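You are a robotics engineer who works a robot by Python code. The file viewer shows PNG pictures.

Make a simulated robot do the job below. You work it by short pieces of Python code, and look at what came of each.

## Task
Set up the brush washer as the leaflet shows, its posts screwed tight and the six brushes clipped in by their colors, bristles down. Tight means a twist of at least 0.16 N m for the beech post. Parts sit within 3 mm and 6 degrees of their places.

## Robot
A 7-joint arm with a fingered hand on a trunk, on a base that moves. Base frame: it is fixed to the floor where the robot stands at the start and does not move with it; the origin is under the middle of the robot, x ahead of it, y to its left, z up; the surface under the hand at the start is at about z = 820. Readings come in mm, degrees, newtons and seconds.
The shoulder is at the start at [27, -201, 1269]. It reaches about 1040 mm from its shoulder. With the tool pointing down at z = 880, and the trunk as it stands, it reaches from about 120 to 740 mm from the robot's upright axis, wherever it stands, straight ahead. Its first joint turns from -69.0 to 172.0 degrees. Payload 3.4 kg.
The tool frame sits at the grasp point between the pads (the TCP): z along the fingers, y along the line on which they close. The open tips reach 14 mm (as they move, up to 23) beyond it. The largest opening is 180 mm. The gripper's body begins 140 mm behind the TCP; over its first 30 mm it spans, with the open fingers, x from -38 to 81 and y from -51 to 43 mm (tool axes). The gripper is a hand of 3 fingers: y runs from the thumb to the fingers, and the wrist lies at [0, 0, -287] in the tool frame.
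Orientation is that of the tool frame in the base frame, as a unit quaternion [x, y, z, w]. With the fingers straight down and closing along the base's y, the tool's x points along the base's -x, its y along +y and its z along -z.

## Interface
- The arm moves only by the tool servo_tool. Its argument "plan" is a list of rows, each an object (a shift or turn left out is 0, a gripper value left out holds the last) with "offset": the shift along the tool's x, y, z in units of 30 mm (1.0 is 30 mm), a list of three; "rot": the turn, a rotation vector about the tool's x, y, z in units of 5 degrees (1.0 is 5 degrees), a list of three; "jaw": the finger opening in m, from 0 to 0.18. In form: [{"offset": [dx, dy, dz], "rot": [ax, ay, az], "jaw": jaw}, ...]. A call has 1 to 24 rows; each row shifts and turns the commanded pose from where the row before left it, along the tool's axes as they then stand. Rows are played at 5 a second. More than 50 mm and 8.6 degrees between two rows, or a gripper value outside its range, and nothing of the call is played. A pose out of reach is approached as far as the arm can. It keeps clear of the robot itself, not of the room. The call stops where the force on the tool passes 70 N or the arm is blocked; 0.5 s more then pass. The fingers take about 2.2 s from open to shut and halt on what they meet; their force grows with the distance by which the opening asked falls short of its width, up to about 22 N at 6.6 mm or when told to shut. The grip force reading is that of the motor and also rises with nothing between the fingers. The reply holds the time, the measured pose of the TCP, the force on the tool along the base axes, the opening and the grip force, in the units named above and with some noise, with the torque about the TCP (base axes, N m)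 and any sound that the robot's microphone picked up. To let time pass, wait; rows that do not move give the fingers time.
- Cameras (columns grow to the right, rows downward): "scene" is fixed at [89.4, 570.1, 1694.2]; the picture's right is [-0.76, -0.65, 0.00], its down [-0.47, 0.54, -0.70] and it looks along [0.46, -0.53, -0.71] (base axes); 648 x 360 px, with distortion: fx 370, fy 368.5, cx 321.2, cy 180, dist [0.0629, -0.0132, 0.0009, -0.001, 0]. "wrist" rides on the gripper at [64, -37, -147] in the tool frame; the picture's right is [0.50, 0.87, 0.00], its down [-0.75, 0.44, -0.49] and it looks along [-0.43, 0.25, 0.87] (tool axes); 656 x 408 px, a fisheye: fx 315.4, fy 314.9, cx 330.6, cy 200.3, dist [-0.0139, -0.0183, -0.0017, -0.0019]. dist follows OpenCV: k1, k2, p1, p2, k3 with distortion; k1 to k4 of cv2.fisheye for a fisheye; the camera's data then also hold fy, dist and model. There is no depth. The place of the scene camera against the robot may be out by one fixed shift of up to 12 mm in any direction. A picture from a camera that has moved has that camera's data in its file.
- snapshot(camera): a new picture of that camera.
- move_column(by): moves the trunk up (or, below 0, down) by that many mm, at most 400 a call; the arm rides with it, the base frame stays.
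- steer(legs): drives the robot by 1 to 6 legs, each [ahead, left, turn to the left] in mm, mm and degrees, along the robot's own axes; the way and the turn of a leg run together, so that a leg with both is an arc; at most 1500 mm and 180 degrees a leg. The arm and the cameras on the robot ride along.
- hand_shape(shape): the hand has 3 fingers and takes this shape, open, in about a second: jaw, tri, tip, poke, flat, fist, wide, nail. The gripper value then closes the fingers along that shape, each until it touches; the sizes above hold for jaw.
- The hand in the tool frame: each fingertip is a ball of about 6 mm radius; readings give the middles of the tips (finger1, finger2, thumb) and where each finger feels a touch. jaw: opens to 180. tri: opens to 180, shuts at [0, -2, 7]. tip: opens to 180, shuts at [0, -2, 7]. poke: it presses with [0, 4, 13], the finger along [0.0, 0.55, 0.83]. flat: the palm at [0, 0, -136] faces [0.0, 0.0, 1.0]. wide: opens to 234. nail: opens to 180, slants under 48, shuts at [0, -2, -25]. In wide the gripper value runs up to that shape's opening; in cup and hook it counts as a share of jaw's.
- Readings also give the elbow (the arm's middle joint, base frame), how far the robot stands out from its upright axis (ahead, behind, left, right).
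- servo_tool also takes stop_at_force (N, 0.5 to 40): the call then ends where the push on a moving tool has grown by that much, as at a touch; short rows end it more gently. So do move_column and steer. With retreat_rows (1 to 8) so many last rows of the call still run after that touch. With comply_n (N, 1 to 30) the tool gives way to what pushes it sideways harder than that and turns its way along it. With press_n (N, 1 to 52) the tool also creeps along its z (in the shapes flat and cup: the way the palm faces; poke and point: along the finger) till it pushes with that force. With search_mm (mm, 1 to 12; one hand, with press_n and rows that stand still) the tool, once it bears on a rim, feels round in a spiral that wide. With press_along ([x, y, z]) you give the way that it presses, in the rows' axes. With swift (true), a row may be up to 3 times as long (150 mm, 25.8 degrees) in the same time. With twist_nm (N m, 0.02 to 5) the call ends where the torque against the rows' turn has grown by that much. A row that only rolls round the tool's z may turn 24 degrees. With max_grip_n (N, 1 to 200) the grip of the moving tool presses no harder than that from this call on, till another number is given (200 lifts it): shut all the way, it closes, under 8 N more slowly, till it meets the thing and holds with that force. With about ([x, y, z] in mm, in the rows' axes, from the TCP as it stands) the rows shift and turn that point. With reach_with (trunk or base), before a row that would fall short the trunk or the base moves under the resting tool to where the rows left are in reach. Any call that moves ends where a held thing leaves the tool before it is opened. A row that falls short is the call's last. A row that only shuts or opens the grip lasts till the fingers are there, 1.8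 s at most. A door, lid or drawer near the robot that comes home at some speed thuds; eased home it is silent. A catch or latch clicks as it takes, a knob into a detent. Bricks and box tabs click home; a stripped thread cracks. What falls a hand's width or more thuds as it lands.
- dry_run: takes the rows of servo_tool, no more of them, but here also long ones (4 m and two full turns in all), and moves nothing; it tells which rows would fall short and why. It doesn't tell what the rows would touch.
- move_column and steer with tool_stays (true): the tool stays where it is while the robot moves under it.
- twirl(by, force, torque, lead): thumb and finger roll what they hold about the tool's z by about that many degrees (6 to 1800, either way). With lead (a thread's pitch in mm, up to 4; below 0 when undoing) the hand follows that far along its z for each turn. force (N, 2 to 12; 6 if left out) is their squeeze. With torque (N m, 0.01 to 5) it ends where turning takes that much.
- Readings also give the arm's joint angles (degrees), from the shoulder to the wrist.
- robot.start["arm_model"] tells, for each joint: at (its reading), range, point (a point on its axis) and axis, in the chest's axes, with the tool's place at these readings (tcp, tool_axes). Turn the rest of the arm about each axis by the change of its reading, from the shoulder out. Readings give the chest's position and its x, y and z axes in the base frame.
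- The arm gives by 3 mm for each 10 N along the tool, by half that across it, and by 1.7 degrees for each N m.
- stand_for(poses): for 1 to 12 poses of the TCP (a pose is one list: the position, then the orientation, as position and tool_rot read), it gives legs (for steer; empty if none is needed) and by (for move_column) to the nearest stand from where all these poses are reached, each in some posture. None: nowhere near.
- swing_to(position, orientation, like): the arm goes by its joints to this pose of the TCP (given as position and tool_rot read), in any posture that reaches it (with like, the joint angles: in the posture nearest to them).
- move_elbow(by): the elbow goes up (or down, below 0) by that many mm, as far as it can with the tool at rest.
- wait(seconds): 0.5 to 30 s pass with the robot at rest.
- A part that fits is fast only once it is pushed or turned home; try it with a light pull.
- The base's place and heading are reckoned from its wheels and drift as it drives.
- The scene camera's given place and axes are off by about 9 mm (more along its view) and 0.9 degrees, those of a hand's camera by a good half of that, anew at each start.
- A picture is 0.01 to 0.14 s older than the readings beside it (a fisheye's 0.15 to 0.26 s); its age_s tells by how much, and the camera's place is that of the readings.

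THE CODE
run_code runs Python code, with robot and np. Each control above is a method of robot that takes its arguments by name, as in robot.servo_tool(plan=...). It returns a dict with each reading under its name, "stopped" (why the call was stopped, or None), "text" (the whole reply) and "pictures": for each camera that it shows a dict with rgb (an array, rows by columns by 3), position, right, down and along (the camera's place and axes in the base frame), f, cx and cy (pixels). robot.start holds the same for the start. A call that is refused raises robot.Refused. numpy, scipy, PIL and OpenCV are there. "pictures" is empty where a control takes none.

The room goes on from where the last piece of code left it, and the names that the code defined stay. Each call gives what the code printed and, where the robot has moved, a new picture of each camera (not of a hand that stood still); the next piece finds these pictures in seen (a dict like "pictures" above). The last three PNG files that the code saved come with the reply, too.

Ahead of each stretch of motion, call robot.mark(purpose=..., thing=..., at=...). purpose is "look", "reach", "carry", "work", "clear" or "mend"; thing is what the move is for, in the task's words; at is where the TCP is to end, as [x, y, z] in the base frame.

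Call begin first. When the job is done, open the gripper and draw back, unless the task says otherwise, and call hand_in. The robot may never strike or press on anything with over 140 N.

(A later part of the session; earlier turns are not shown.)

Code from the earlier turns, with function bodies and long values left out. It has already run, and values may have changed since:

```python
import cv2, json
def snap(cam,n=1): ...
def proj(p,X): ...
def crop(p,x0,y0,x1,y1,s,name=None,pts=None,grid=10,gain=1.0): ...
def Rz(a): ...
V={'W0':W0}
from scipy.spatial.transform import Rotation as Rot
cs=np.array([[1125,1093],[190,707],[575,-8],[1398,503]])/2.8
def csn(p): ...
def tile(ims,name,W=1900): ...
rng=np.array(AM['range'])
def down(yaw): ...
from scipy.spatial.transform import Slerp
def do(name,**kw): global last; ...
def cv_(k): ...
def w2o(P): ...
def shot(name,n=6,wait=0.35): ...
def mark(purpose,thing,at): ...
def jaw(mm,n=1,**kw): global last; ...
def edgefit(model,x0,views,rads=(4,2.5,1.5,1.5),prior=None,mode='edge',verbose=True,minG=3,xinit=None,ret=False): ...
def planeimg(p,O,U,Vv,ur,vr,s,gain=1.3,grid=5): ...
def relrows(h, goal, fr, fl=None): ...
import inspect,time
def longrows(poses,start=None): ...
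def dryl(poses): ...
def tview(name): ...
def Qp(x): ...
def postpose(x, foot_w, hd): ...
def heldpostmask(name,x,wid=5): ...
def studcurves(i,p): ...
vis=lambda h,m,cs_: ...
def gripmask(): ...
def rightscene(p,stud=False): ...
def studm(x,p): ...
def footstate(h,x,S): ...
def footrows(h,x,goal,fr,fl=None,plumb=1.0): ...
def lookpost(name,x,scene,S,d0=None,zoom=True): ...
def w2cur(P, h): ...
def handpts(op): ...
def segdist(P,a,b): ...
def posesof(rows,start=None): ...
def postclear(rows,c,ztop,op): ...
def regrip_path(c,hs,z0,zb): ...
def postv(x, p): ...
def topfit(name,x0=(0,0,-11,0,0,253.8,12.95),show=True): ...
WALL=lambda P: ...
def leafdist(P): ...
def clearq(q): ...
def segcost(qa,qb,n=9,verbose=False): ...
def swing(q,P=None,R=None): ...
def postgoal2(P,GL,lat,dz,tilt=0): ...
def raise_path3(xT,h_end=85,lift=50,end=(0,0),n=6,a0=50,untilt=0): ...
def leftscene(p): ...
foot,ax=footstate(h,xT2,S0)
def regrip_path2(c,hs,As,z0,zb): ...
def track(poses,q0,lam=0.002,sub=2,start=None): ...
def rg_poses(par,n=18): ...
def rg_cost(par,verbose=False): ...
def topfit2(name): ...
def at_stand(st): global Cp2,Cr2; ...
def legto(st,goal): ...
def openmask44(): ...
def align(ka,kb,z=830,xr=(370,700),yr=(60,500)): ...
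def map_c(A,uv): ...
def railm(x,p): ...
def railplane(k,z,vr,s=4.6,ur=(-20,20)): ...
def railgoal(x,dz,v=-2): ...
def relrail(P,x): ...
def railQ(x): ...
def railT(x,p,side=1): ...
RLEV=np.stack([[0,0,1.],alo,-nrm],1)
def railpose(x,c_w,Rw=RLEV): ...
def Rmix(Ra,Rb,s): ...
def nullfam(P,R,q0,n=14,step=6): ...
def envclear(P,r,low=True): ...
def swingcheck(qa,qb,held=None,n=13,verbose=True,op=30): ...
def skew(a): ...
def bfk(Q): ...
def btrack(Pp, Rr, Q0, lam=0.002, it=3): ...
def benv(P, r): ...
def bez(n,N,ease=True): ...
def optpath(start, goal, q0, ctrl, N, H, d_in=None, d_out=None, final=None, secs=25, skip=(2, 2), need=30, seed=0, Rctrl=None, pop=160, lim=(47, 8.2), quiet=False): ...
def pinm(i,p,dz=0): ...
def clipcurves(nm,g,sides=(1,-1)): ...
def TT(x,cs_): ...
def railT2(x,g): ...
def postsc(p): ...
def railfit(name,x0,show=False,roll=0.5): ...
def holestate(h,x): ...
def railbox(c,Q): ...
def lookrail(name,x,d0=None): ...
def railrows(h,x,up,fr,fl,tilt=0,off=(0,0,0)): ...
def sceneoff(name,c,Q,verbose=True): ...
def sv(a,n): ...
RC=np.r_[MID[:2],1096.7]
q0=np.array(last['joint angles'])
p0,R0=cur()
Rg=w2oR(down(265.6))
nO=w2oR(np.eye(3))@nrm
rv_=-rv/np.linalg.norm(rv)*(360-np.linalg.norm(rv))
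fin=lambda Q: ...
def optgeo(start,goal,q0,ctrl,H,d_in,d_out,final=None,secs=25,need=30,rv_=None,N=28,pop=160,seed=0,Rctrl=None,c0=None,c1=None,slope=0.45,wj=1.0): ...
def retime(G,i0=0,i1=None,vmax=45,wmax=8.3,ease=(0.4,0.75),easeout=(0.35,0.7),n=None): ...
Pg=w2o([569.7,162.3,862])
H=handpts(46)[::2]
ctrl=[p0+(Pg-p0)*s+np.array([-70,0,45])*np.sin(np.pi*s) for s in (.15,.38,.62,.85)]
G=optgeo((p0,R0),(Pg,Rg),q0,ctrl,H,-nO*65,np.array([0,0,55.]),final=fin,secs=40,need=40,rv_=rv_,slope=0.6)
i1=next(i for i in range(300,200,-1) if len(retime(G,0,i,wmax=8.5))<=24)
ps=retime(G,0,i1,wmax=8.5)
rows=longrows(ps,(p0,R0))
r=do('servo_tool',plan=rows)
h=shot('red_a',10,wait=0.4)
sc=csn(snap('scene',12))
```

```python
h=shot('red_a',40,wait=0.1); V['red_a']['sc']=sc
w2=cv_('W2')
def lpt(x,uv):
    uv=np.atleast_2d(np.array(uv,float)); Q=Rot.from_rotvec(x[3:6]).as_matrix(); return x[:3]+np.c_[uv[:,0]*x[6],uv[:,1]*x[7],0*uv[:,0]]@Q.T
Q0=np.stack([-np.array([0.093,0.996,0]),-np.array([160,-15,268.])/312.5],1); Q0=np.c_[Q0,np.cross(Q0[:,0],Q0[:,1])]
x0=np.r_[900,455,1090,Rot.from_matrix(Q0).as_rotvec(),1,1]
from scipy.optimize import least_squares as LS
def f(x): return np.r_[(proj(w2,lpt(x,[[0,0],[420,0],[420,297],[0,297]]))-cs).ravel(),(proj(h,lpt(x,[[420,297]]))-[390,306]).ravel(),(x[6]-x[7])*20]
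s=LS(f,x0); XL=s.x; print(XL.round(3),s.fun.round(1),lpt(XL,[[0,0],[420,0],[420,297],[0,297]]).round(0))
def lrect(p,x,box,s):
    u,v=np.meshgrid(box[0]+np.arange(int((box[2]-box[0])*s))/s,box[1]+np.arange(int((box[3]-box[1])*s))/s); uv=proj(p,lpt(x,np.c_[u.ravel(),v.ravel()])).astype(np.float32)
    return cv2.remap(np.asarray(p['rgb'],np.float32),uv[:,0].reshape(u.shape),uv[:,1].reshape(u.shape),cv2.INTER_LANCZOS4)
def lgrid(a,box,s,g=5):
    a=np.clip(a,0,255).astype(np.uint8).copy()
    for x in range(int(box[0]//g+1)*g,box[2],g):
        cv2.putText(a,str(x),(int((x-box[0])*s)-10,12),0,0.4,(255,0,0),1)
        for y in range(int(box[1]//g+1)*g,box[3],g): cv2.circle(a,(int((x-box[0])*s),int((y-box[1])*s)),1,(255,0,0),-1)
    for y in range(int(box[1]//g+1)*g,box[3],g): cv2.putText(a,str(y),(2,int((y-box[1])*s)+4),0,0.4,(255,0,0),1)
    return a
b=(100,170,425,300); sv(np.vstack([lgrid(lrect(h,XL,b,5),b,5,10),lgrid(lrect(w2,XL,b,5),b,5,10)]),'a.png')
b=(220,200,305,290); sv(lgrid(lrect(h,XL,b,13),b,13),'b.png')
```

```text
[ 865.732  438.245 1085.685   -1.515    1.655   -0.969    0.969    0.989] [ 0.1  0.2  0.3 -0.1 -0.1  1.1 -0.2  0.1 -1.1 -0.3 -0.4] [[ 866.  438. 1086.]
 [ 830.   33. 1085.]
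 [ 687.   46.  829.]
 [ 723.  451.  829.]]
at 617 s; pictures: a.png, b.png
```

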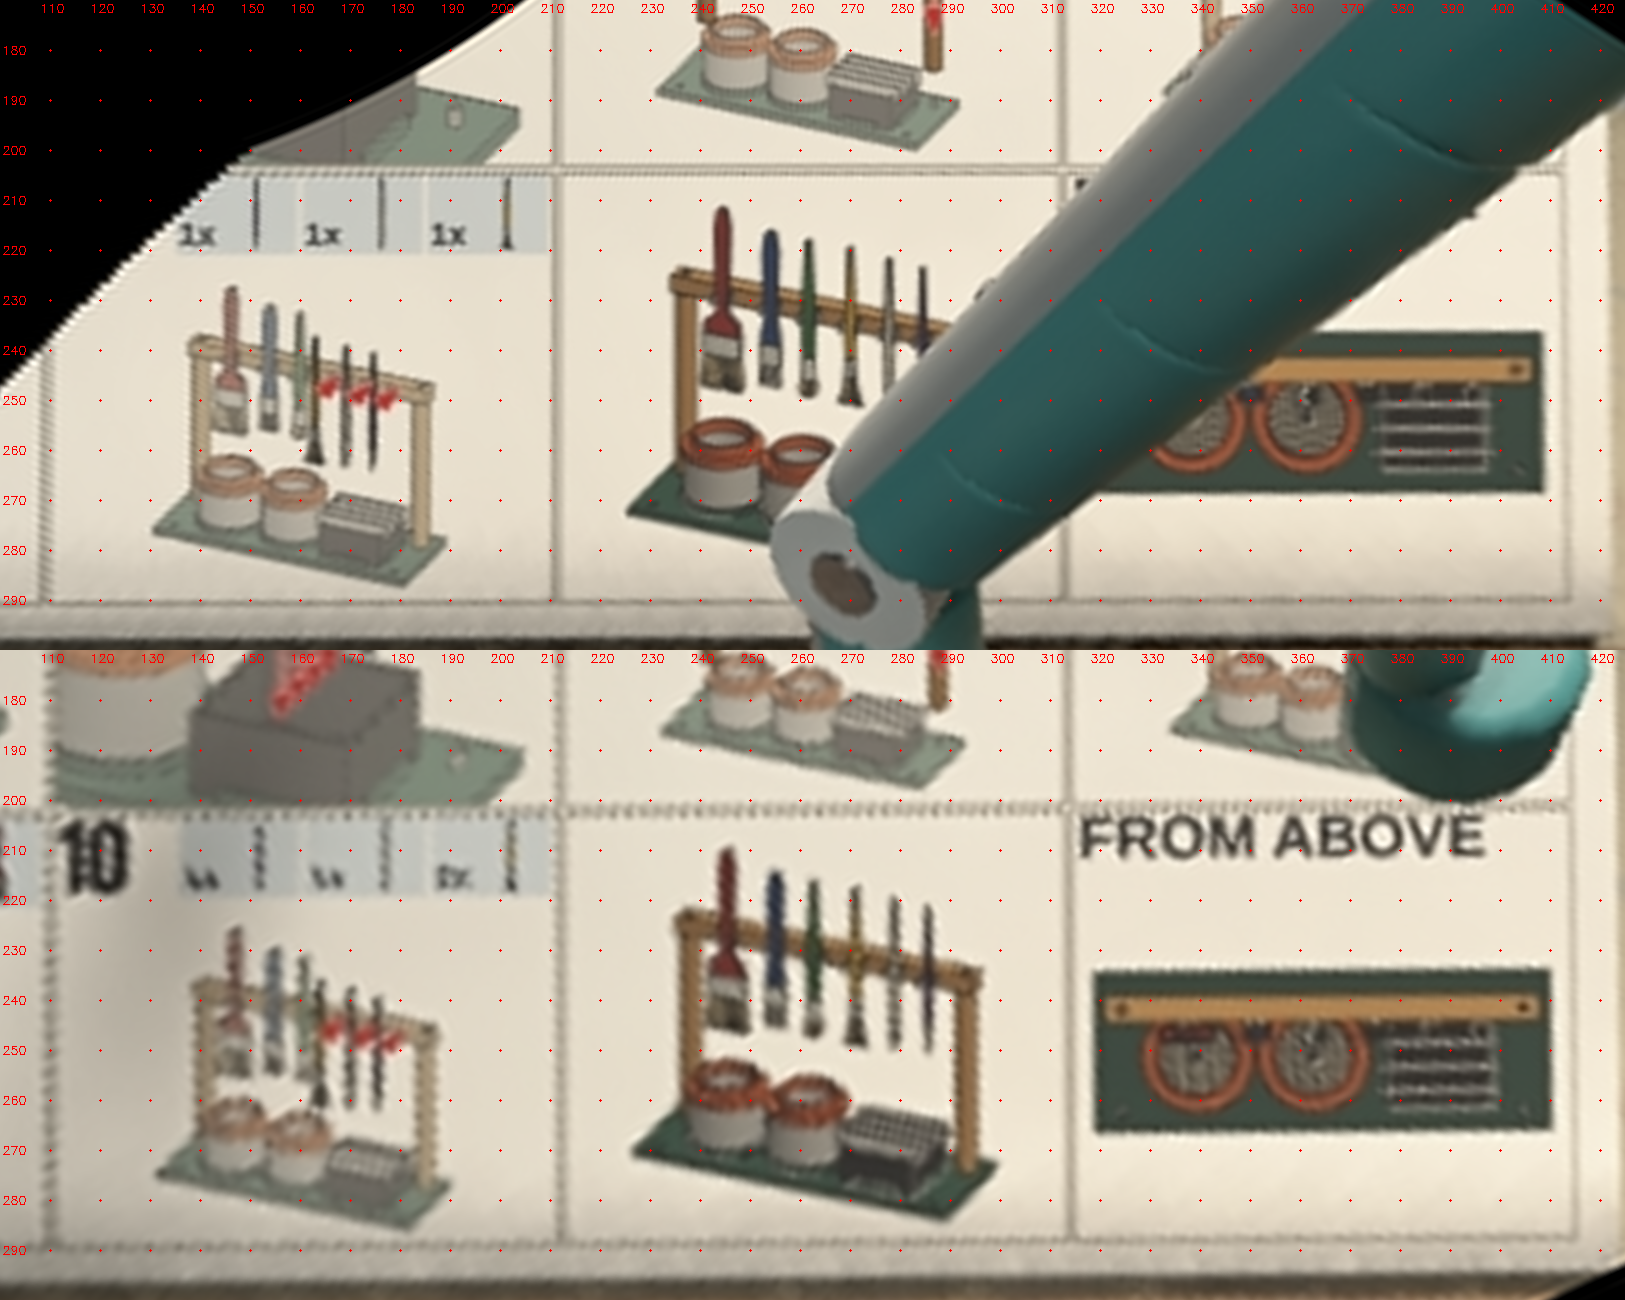

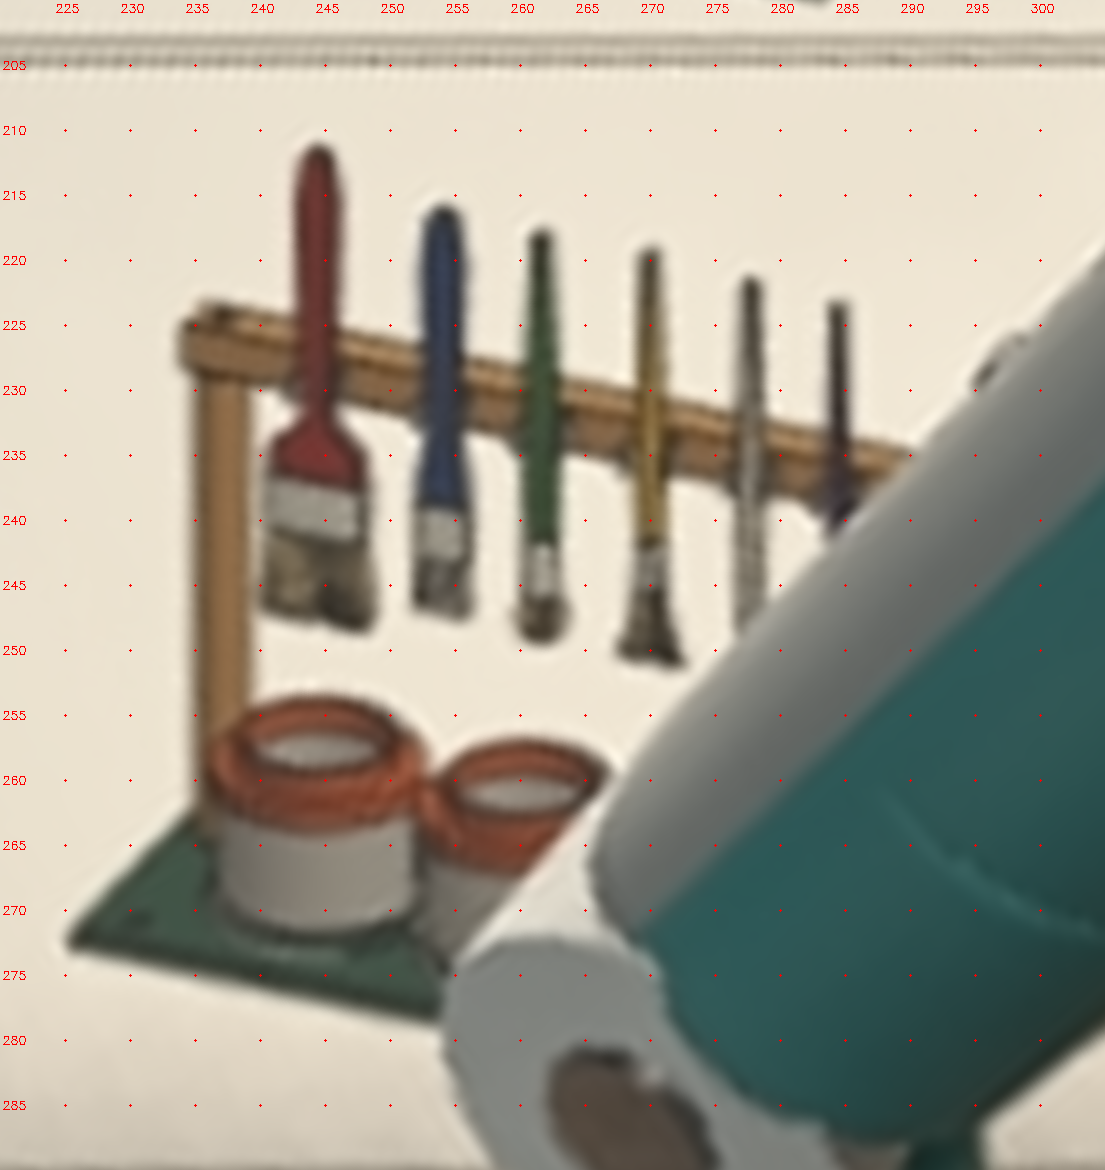

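```python
def lsamp(p,x,U,Vv):
    uv=proj(p,lpt(x,np.c_[U.ravel(),Vv.ravel()])).astype(np.float32)
    return cv2.remap(np.asarray(p['rgb'],np.float32),uv[:,0].reshape(U.shape),uv[:,1].reshape(U.shape),cv2.INTER_LANCZOS4)
def prof(p,xc,y0,y1,hw=0.5,slope=0):
    ys=np.arange(y0,y1,0.05); U,Y=np.meshgrid(xc+np.linspace(-hw,hw,9),ys); return ys,lsamp(p,XL,U,Y+slope*(U-xc)).mean(1)
def cross(ys,g,a,b,lvl=0.5):
    m=(ys>a)&(ys<b); y=ys[m]; v=g[m]; d=np.abs(np.gradient(v)); i=d.argmax(); w=np.where(np.abs(y-y[i])<0.9,d,0)**2; return (w*y).sum()/w.sum()
top=[];bot=[]
for xc in (240.8,249.3,257.8,266,274,281.3,287.5):
    yc=226.6+(xc-237)*0.21; ys,c=prof(h,xc,yc-6,yc+6,0.9,0.21); g=c.mean(1); a=cross(ys,g,yc-4.2,yc-1.5); b=cross(ys,g,yc+1.2,yc+4.2); top.append((xc,a)); bot.append((xc,b)); print(xc,round(a,2),round(b,2),round(b-a,2))
top=np.array(top); bot=np.array(bot); pt=np.polyfit(*top.T,1); print('top line',pt,(top[:,1]-np.polyval(pt,top[:,0])).round(2),'width',(bot[:,1]-np.polyval(pt,bot[:,0])).round(2))
import matplotlib; matplotlib.use('Agg'); import matplotlib.pyplot as plt
fig,ax=plt.subplots(6,1,figsize=(15,12))
XB={'red':244.4,'blue':254.1,'green':261.6,'yellow':270.0,'white':277.7,'purple':284.5}
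for a_,(nm,xc) in zip(ax,XB.items()):
    ys,c=prof(h,xc,207,255,0.35); y0=np.polyval(pt,xc)
    for k,cl in enumerate('rgb'): a_.plot(ys-y0,c[:,k],cl)
    a_.set_title(nm,fontsize=8); a_.set_xticks(np.arange(-16,26,1)); a_.grid(); a_.set_xlim(-16,25)
    print(nm,'top',round(cross(ys-y0,c.mean(1),-16,-9),2))
plt.tight_layout(); plt.savefig('a.png',dpi=100); plt.close()
```

```text
240.8 223.88 230.05 6.17
249.3 225.72 231.79 6.07
257.8 227.5 233.63 6.12
266 229.25 235.44 6.19
274 230.98 237.08 6.1
281.3 232.59 238.72 6.13
287.5 233.82 240.15 6.33
top line [  0.2135348  172.46703584] [-0.    0.01 -0.01 -0.02  0.01  0.05 -0.04] width [6.17 6.09 6.11 6.17 6.11 6.18 6.29]
Traceback (most recent call last):
  File "code261", line 12, in <module>
    import matplotlib; matplotlib.use('Agg'); import matplotlib.pyplot as plt
    ^^^^^^^^^^^^^^^^^
ModuleNotFoundError: No module named 'matplotlib'
at 617 s; pictures: none, as the robot has not moved
```

```python
XB={'red':244.4,'blue':254.1,'green':261.6,'yellow':270.0,'white':277.7,'purple':284.5}
img=np.full((6*200,1660,3),255,np.uint8)
for j,(nm,xc) in enumerate(XB.items()):
    ys,c=prof(h,xc,207,255,0.35); y0=np.polyval(pt,xc); X=((ys-y0+16)*40).astype(int)
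    for t in range(-16,26): cv2.line(img,((t+16)*40,j*200),((t+16)*40,j*200+200),(215,215,215),1); cv2.putText(img,str(t),((t+16)*40+2,j*200+195),0,0.35,(0,0,0),1)
    for k,cl in enumerate([(255,0,0),(0,160,0),(0,0,255)]): cv2.polylines(img,[np.c_[X,j*200+200-c[:,k]*0.75].astype(np.int32)],False,cl,1,cv2.LINE_AA)
    print(nm,'top',round(cross(ys-y0,c.mean(1),-16,-9),2))
sv(img,'a.png')
```

```text
red top -13.52
blue top -10.9
green top -10.57
yellow top -10.97
white top -10.44
purple top -9.99
at 617 s; pictures: a.png
```

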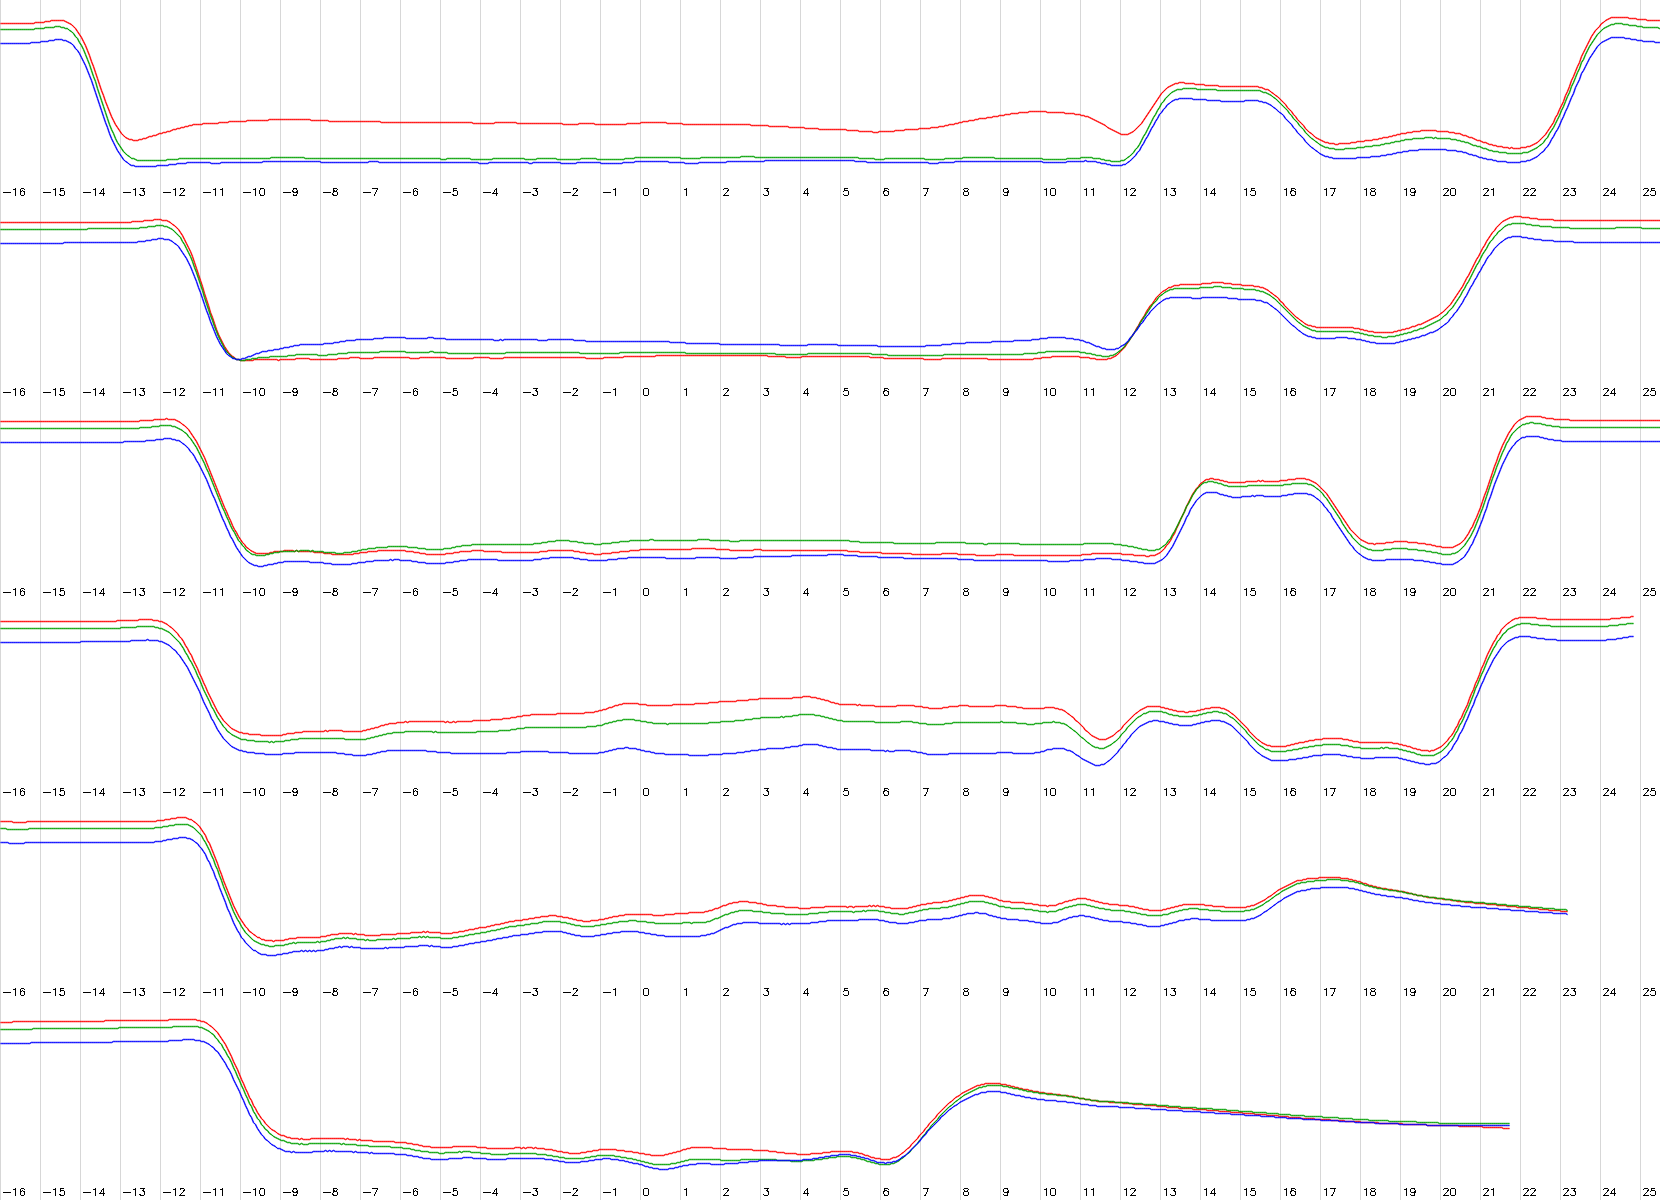

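```python
ACL={'red':127,'blue':108.3,'green':108.3,'yellow':110.5,'white':105,'purple':102}
from scipy.interpolate import PchipInterpolator as PI
# brush frame: origin at the clip point, x toward the handle's end, z down (as the tool at the pick), y across
def bsil(B,c,Q,p,srange=None,cap=True,ferr=True,step=3.0):
    a=B['a']; cam=(np.array(p['position'])-c)@Q; s0,s1=srange if srange else (B['s'][0]+1,B['s'][-1]); s=np.arange(s0,s1,step)
    fb=PI(B['s'],B['b']); fc=PI(B['s'],B['c']); b=fb(s); cc=fc(s); out=[]
    y=cam[1]/b; z=cam[2]/cc; D=np.hypot(y,z); k=(1+(fb(s,1)/b+fc(s,1)/cc)/2*(a-cam[0]-s))/D; k=np.clip(k,-.95,.95); sn=np.sqrt(1-k*k)
    for sg in (1,-1): out.append(np.stack([a-s,b*(k*y-sg*sn*z)/D,cc*(k*z+sg*sn*y)/D],1))
    if cap:
        ax=np.array([B['s'][0],B['b'][0],B['c'][0]]); o=np.array([a-B['s'][0],0,0]); w=(cam-o)/ax; D=np.linalg.norm(w); w/=D; e1=np.array([1,0,0])-w*w[0]; e1/=np.linalg.norm(e1); e2=np.cross(w,e1); t=np.radians(np.linspace(-65,65,14))[:,None]
        out.append(o+ax*(w/D+np.sqrt(1-1/D**2)*(np.cos(t)*e1+np.sin(t)*e2)))
    if ferr:
        for sf,fb_,fc_,n_ in B['f']:
            th=np.arctan2(cam[1]/fb_,-cam[2]/fc_)*(1 if n_==2 else 0)+np.radians(np.linspace(-58,58,14)); yy=np.sin(th); zz=(1-np.abs(yy)**n_)**(1/n_)
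            out.append(np.stack([np.full(14,a-sf),fb_*yy,-fc_*zz*np.sign(np.cos(th))],1))
    return [c+o@Q.T for o in out]
def bpose(x):  # on the tray: x,y,z,yaw,pitch,roll
    return np.array(x[:3]),down(x[3])@Rot.from_rotvec(np.radians([x[5],x[4],0])).as_matrix()
h=cv_('red_a'); h['mask']=cv2.erode(openmask44(),np.ones((5,5)))
im=planeimg(h,(0,0,832),(0,-1,0),(1,0,0),(-270,10),(520,660),6,grid=10); sv(im,'a.png'); print(h['position'],h['T'][0])
```

```text
[ 552.90918302  222.55575262 1028.22773269] [579.93279959 158.50109904 877.67078304]
at 617 s; pictures: a.png
```

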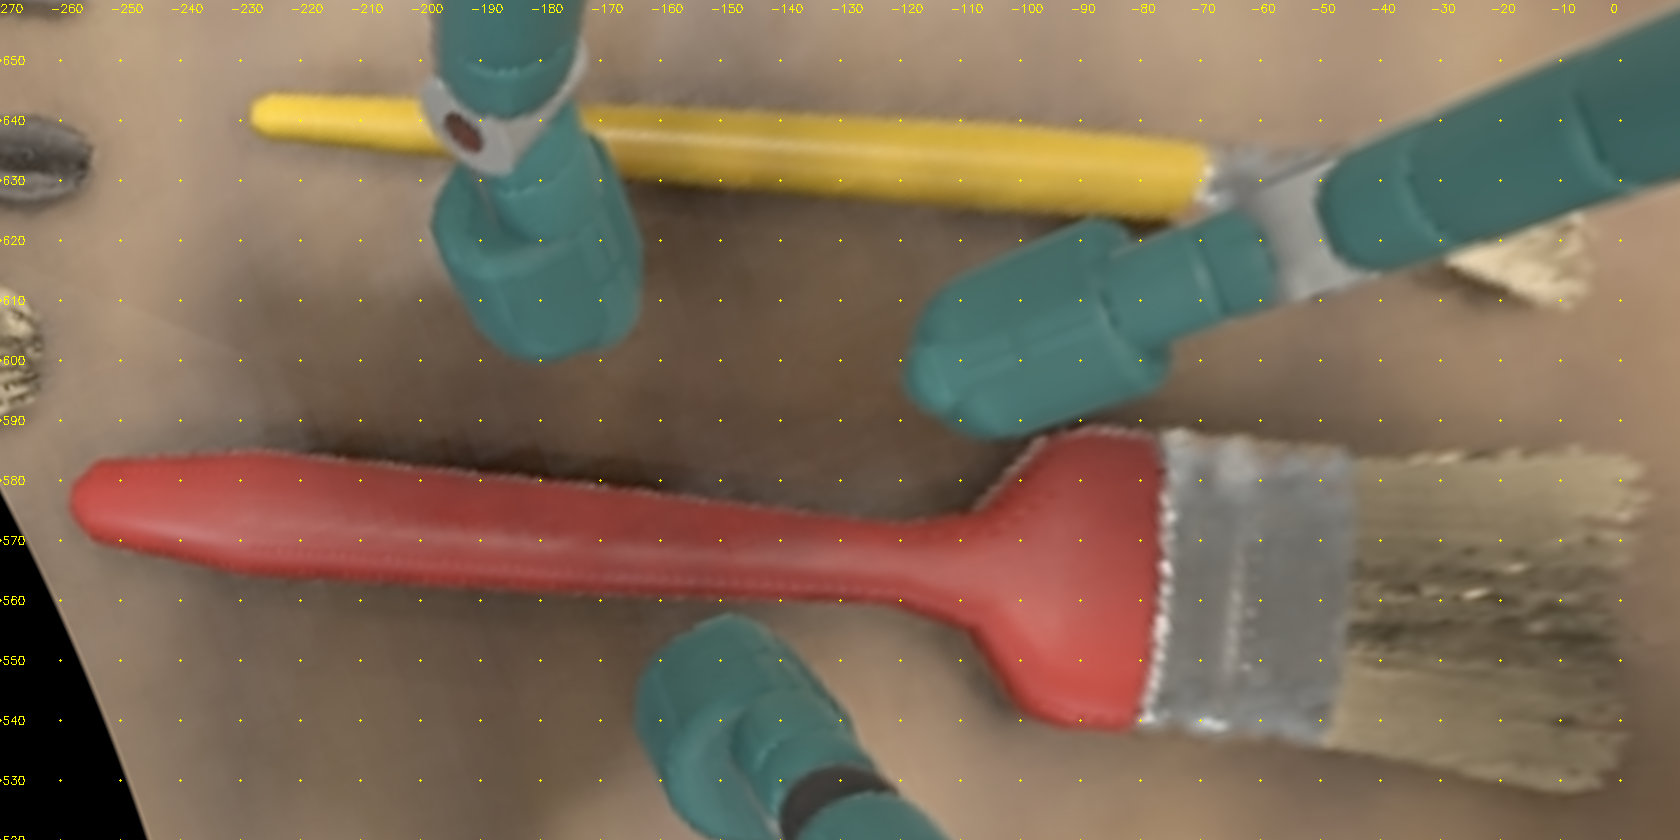

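```python
def redB(y):
    s=[6,30,60,95,133,147,153,160,168]; b=[y[0],y[1],y[2],y[3],y[4],y[5],y[6],y[7],y[8]]; c=np.interp(s,[6,30,133,168],[y[9]*0.75,y[9],y[10],y[11]])
    return {'a':127,'s':np.array(s,float),'b':np.array(b),'c':c,'f':[(y[12],y[8]-0.5,y[11],4),(y[13],y[8]-0.5,y[11],4)]}
y0=np.array([6.5,10.2,9.3,8.1,6.6,9,16,23.5,24.5,5.5,5,7.5,176,206.])
vs=[h]+[cv_(k) for k in ('pB_a','pB_l','pA_b','r_a3','r_l')]
for v in vs[1:]: v['mask']=cv2.erode(v['mask'],np.ones((13,13)))
idx={id(v):i for i,v in enumerate(vs)}
def m(x,p):
    i=idx[id(p)]; c,Q=bpose(x[:6]); d=np.r_[np.zeros(3),x[20:]].reshape(-1,3)[i]
    B=redB(x[6:20]); return bsil(B,c+[d[0],d[1],0],Rz(d[2])@Q,p,srange=(8,146),step=2.5 if i==0 else 5)
x0=np.r_[567,131.7,831,265.6,0,0,y0,np.zeros(15)]
x0[20:]=[-3,-1,0, 0,-1,0, 2,-1,0, 0,-1,0, 0,-1,0]
x=edgefit(m,x0,vs,rads=(4,3,2,1.5,1.2),prior=[5,5,1.5,2,1,0.3]+[2]*9+[1.5]*3+[4,4]+[3,3,0.7]*5)
BR={'red':redB(x[6:20])}; BP={'red':x[:6]}
ims=[crop(v,*bx,pts=proj(v,np.vstack(m(x,v))),grid=20) for v,bx in zip(vs[:3],[(200,0,420,320,3.6),(330,170,500,360,3.5),(330,170,530,400,3.0)])]
tile(ims,'a.png')
```

```text
[567.28 131.19 833.07 265.8    0.72   0.13   6.27  10.08   9.64   8.64
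   6.53   8.11  16.05  23.5   23.78   1.61   2.82   7.35 175.52 206.48
  -2.74  -2.25   0.38  -0.34  -2.98   0.09   0.65  -2.5    0.29   0.15
  -1.5   -0.33  -0.83  -1.25  -0.32] n 430 med 0.22
at 617 s; pictures: a.png
```

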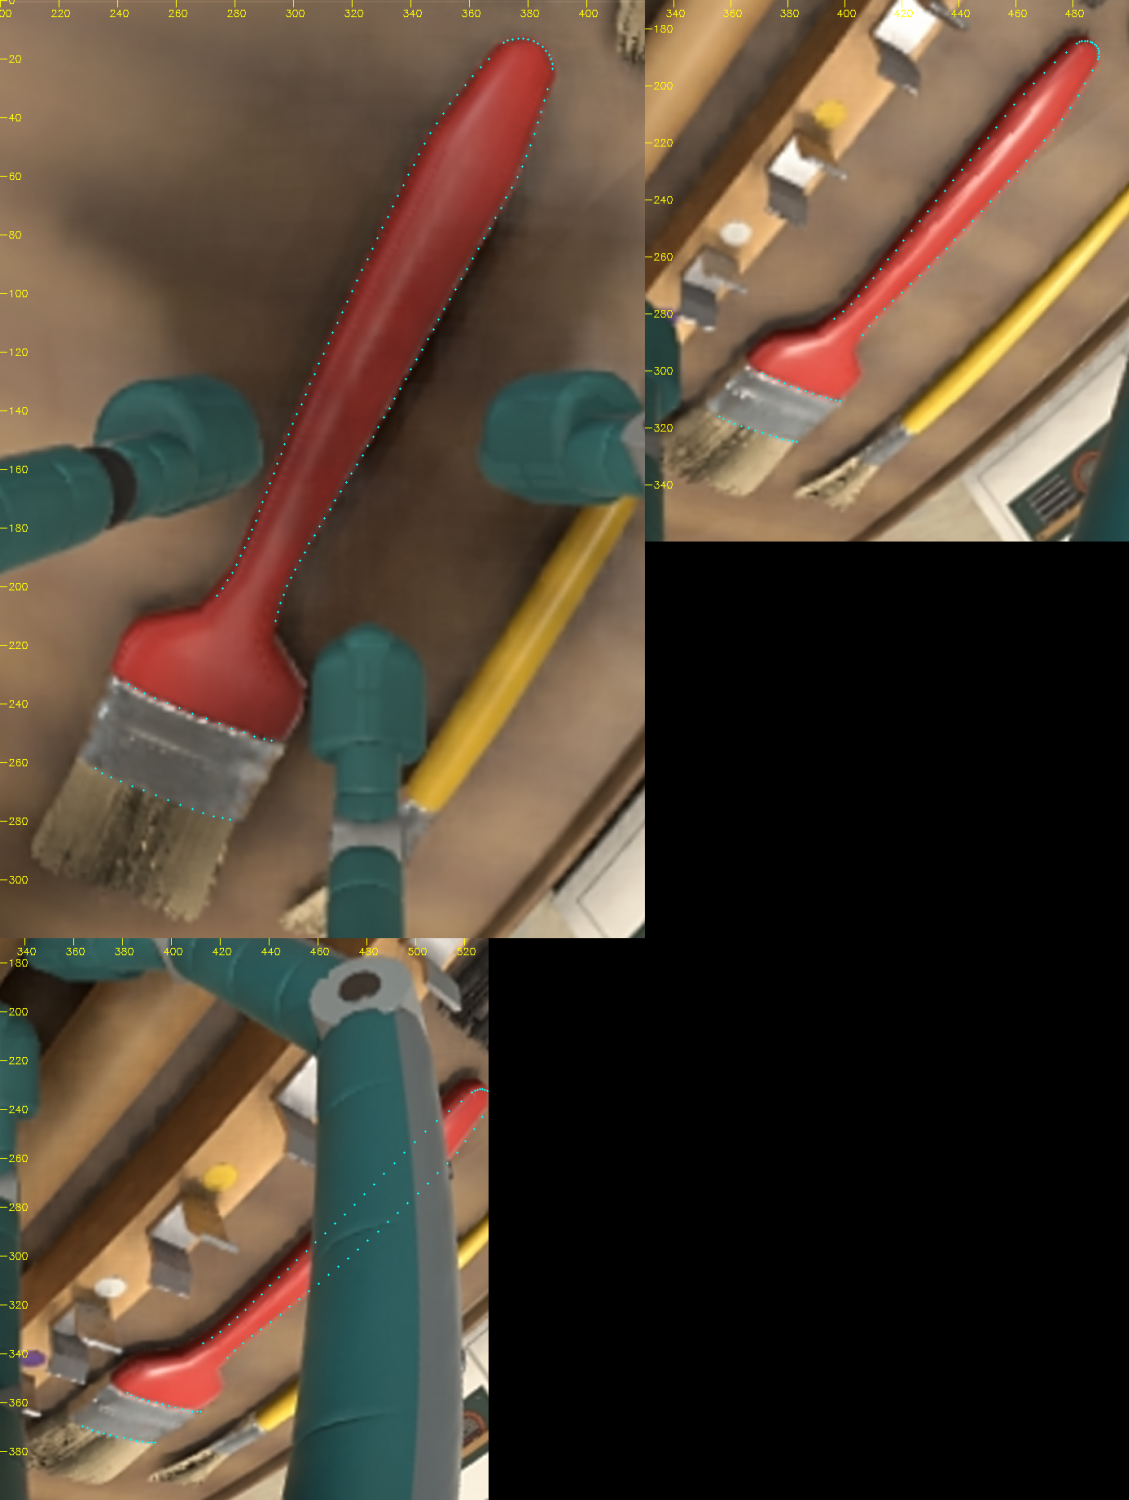

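```python
BR['red']['c']=np.interp(BR['red']['s'],[6,30,133,168],[3,4,4,7.4])
def pickgoal(nm,gx,w,z=837.3,dy=0):
    c,Q=bpose([*BP[nm][:4],0,0]); rb=(w+12)/1.5; t=c+Q@np.array([gx,rb/4+dy,0]); t[2]=z; return t,Q
g=pickgoal('red',33,17.2,z=835.5); print(g[0])
fr=np.array([8,13,10,5,2.5,2,1.5]); fr=fr/fr.sum(); fl=[.35,.4,.25,0,0,0,0]
rows=relrows(h,g,fr,fl)
mark('reach','red brush',w2o(g[0]+[0,0,2]))
r=do('servo_tool',plan=rows[:4])
r=do('servo_tool',plan=rows[4:],stop_at_force=3)
h2=shot('red_b',10,wait=0.35); h2['mask']=h['mask']
x=edgefit(lambda x,p:bsil(BR['red'],*bpose(x),p,srange=(8,146)),BP['red'],[h2],rads=(6,4,3,2,1.5),prior=[4,4,4,2,0.7,0.3])
c,Q=bpose(x); t,R=h2['T']; print('brush in tool',(R.T@(c-t)).round(1),np.degrees(Rot.from_matrix(R.T@Q).as_rotvec()).round(1))
crop(h2,150,0,480,380,3.4,'a.png',pts=proj(h2,np.vstack(bsil(BR['red'],c,Q,h2,srange=(8,146)))),grid=20)
```

```text
[574.54754925 163.74971175 835.5       ]
shift [ -5.39   5.25 -42.17] turn [ 0.45 -2.22 -4.23]
t 618.6 stopped: None | pos [570.2, 164.3, 841.9] z [-0.003 -0.003 -1.   ] y [ 0.998 -0.068 -0.003] F [-0.1, 0.0, -0.2] T [-0.02, 0.0, -0.02] open 45.8 gf 0.0
   q [64.4, 19.9, -73.3, 89.3, -115.6, 96.3, -116.3] tips [[25.9, 15.5, 6.5], [-25.2, 15.0, 7.9], [-0.1, -29.7, 7.4]]
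    {"joints allow a turn about the tool's z of": [300.0, -60.0]}
t 619.7 stopped: stopped in row 3: the force on the tool changed by as much as was asked; the commanded pose now lies on the row's line, as far along as the tool got | pos [570.9, 164.9, 841.1] z [-0.    -0.003 -1.   ] y [ 0.998 -0.068  0.   ] F [-0.2, -0.6, 0.1] T [-0.03, 0.0, 0.05] open 46.4 gf 0.0
   q [64.3, 19.9, -73.5, 89.2, -115.7, 96.0, -116.3] tips [[25.9, 15.5, 6.5], [-25.5, 14.4, 7.3], [-0.1, -29.7, 7.4]]
    {'touch': [None, [-25.5, 15.1, 14.3], None], "joints allow a turn about the tool's z of": [300.0, -60.0], 'stopped in row 3': "the force on the tool changed by as much as was asked; the commanded pose now lies on the row's line, as far along as the tool got"}
[566.49 131.15 833.77 265.93   0.53   0.12] n 98 med 0.38
brush in tool [-32.   -3.5   6.3] [ 0.1  0.7 -0. ]
at 620 s; pictures: scene, wrist, a.png
```

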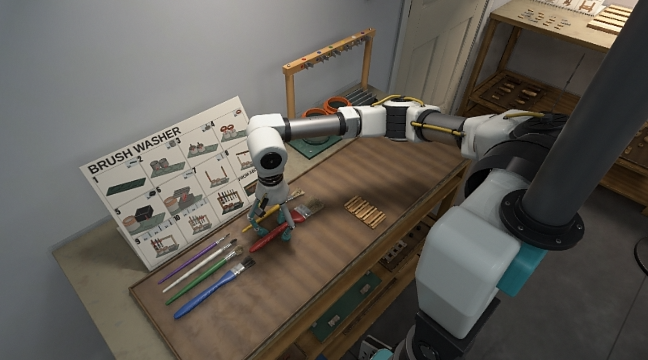

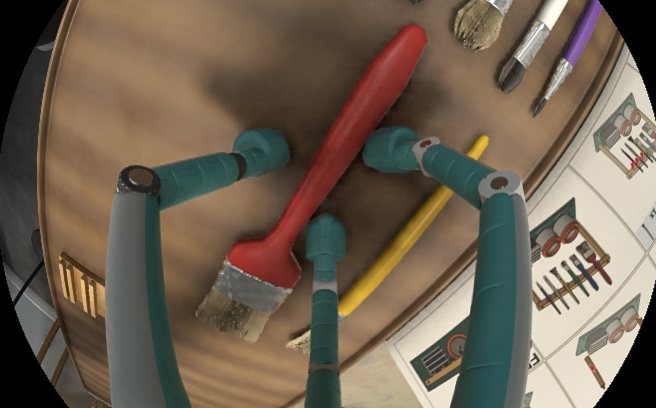

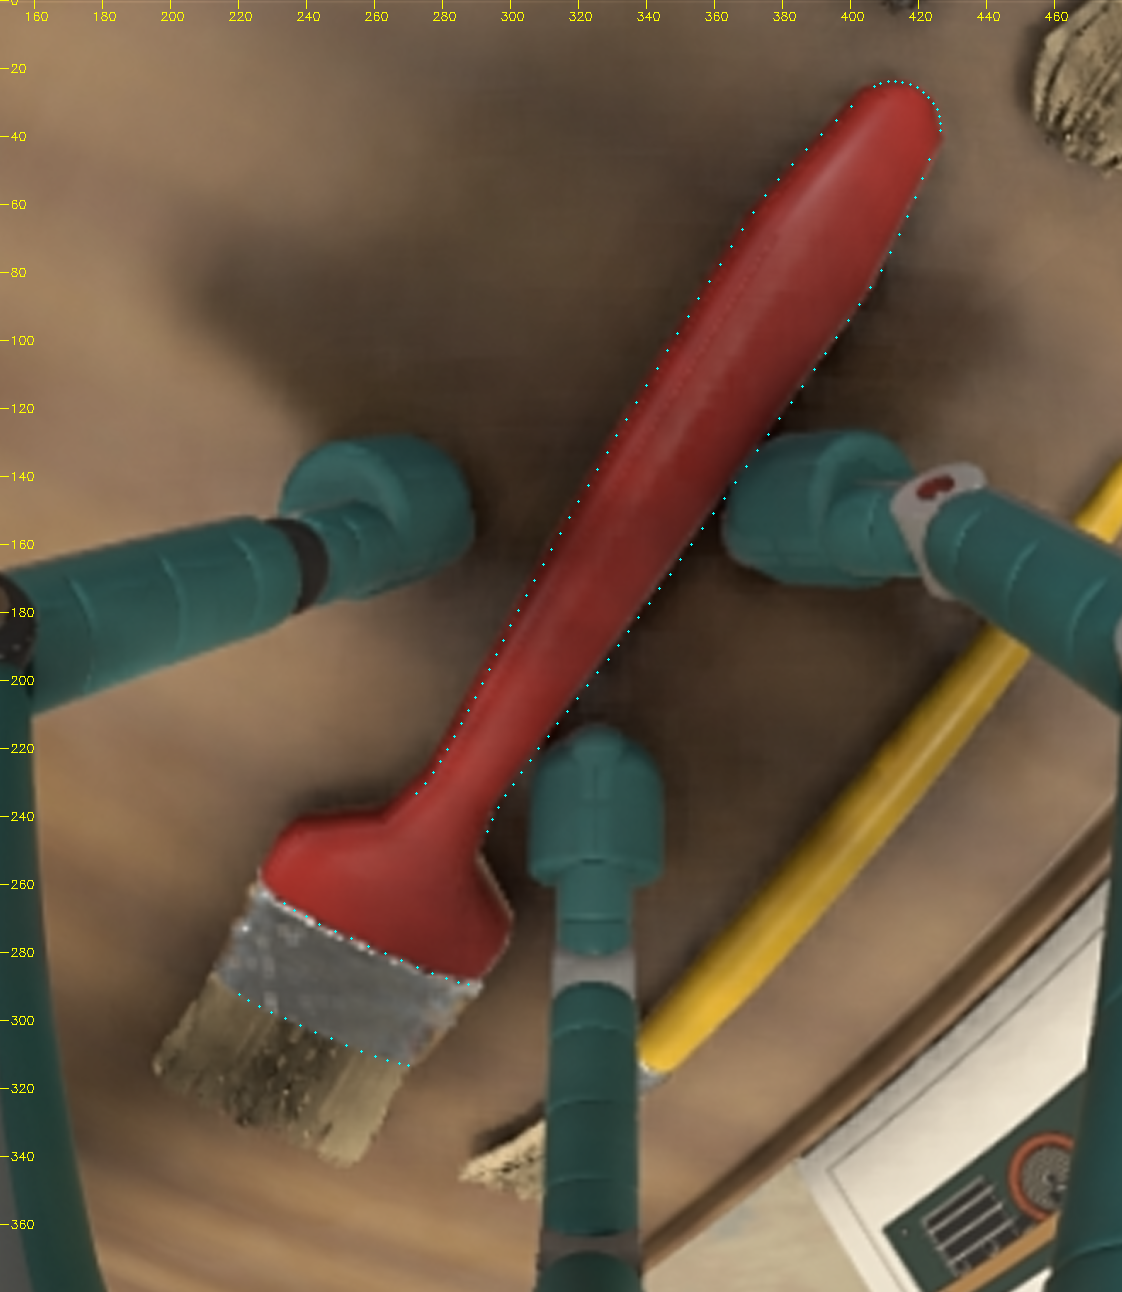

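```python
r=do('servo_tool',plan=[{'offset':[0.7/30,0.5/30,-1.5/30],'jaw':0.032},{'jaw':0.0}],max_grip_n=7.5)
def inhand(name,nm,x0=None,mask=None,pr=(4,4,4,3,3,3),rads=(6,4,3,2,1.5),show=True,sr=None):
    f=tview(name); f['mask']=gm() if mask is None else mask; sr=sr or (8,BR[nm].get('smax',146))
    P=lambda x:(np.array(x[:3]),Rot.from_rotvec(np.radians(x[3:6])).as_matrix())
    x=edgefit(lambda x,p:bsil(BR[nm],*P(x),p,srange=sr,step=2),x0,[f],rads=rads,prior=list(pr))
    if show: crop(f,150,0,480,380,3.4,'a.png',pts=vis(f,f['mask'],bsil(BR[nm],*P(x),f,srange=sr)),grid=20)
    return x
gm=gripmask
shot('red_g',10,wait=0.35)
xB=inhand('red_g','red',[-32.7,-4.5,7.5,0,0.7,0])
```

```text
t 621.3 stopped: None | pos [571.1, 165.7, 842.3] z [-0.001 -0.001 -1.   ] y [ 0.998 -0.068 -0.001] F [-0.3, -0.4, 0.7] T [0.03, -0.03, -0.04] open 18.8 gf 0.1
   q [64.5, 19.7, -73.4, 89.2, -115.6, 96.1, -116.2] tips [[9.2, 6.3, 8.0], [-12.3, 8.3, 8.2], [0.3, -19.8, 7.2]]
    {'touch': [[9.6, 1.3, 8.2], None, [0.1, -15.4, 7.1]], "joints allow a turn about the tool's z of": [300.0, -60.0]}
[-33.21  -6.27   8.79   0.92   0.18  -0.48] n 147 med 0.36
at 621 s; pictures: scene, wrist, a.png
```

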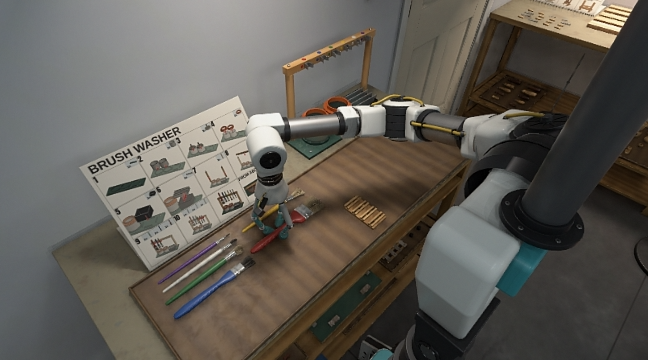

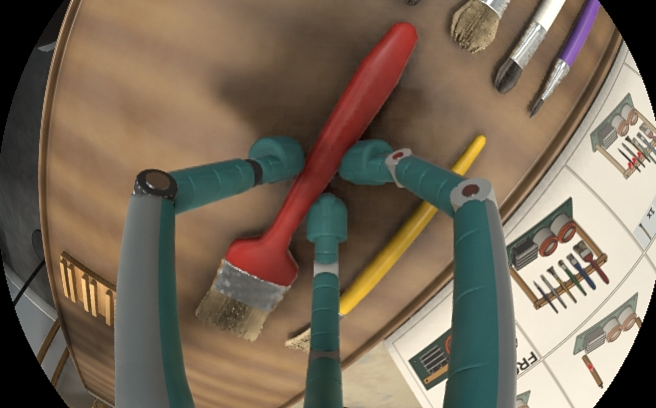

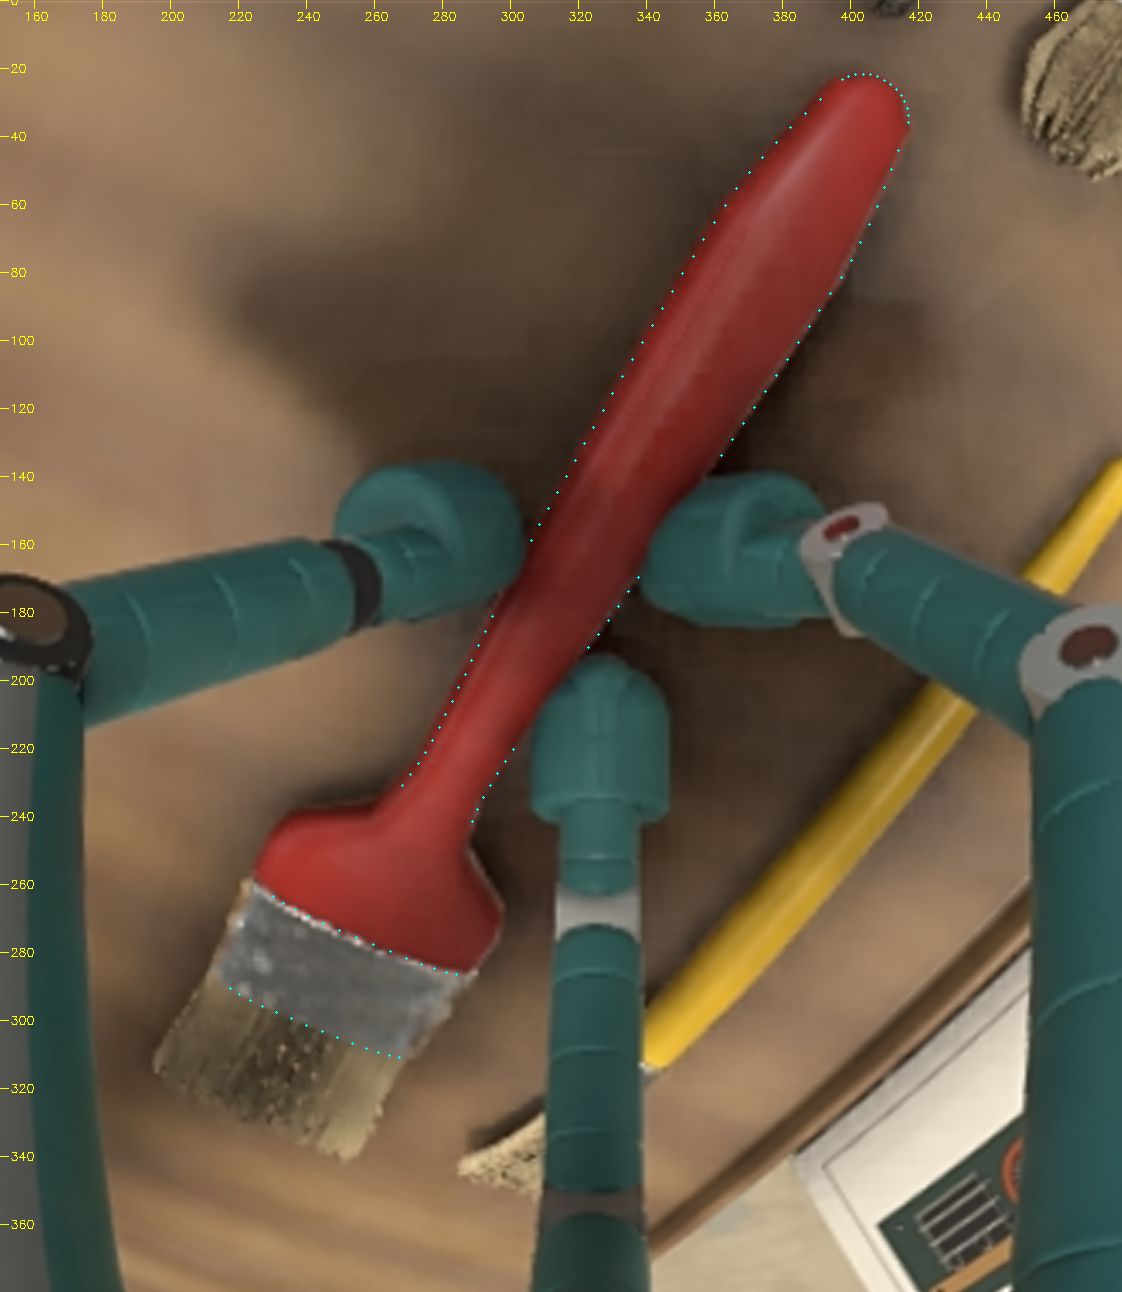

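```python
r=robot.snapshot(camera='wrist'); print(r['text'])
```

```text
taken
at 621 s; pictures: none, as the robot has not moved
```

```python
r=do('wait',seconds=0.5)
shot('red_g2',10,wait=0.1); xB=inhand('red_g2','red',xB)
```

```text
t 621.8 stopped: None | pos [571.1, 165.6, 842.1] z [-0.001 -0.001 -1.   ] y [ 0.998 -0.068 -0.001] F [0.0, 0.3, -0.1] T [0.0, -0.03, 0.02] open 16.7 gf 7.9
   q [64.5, 19.7, -73.4, 89.1, -115.6, 96.1, -116.2] tips [[4.6, 5.0, 6.8], [-8.2, 5.1, 5.9], [0.3, -19.8, 7.2]]
    {'mean force': [0.4, -0.25, 0.14], 'touch': [[4.6, 0.9, 7.2], [-7.7, 1.0, 5.7], [0.4, -16.1, 6.5]]}
[-33.76  -7.49   8.63   0.83   0.42  -1.13] n 147 med 0.29
at 622 s; pictures: scene, wrist, a.png
```

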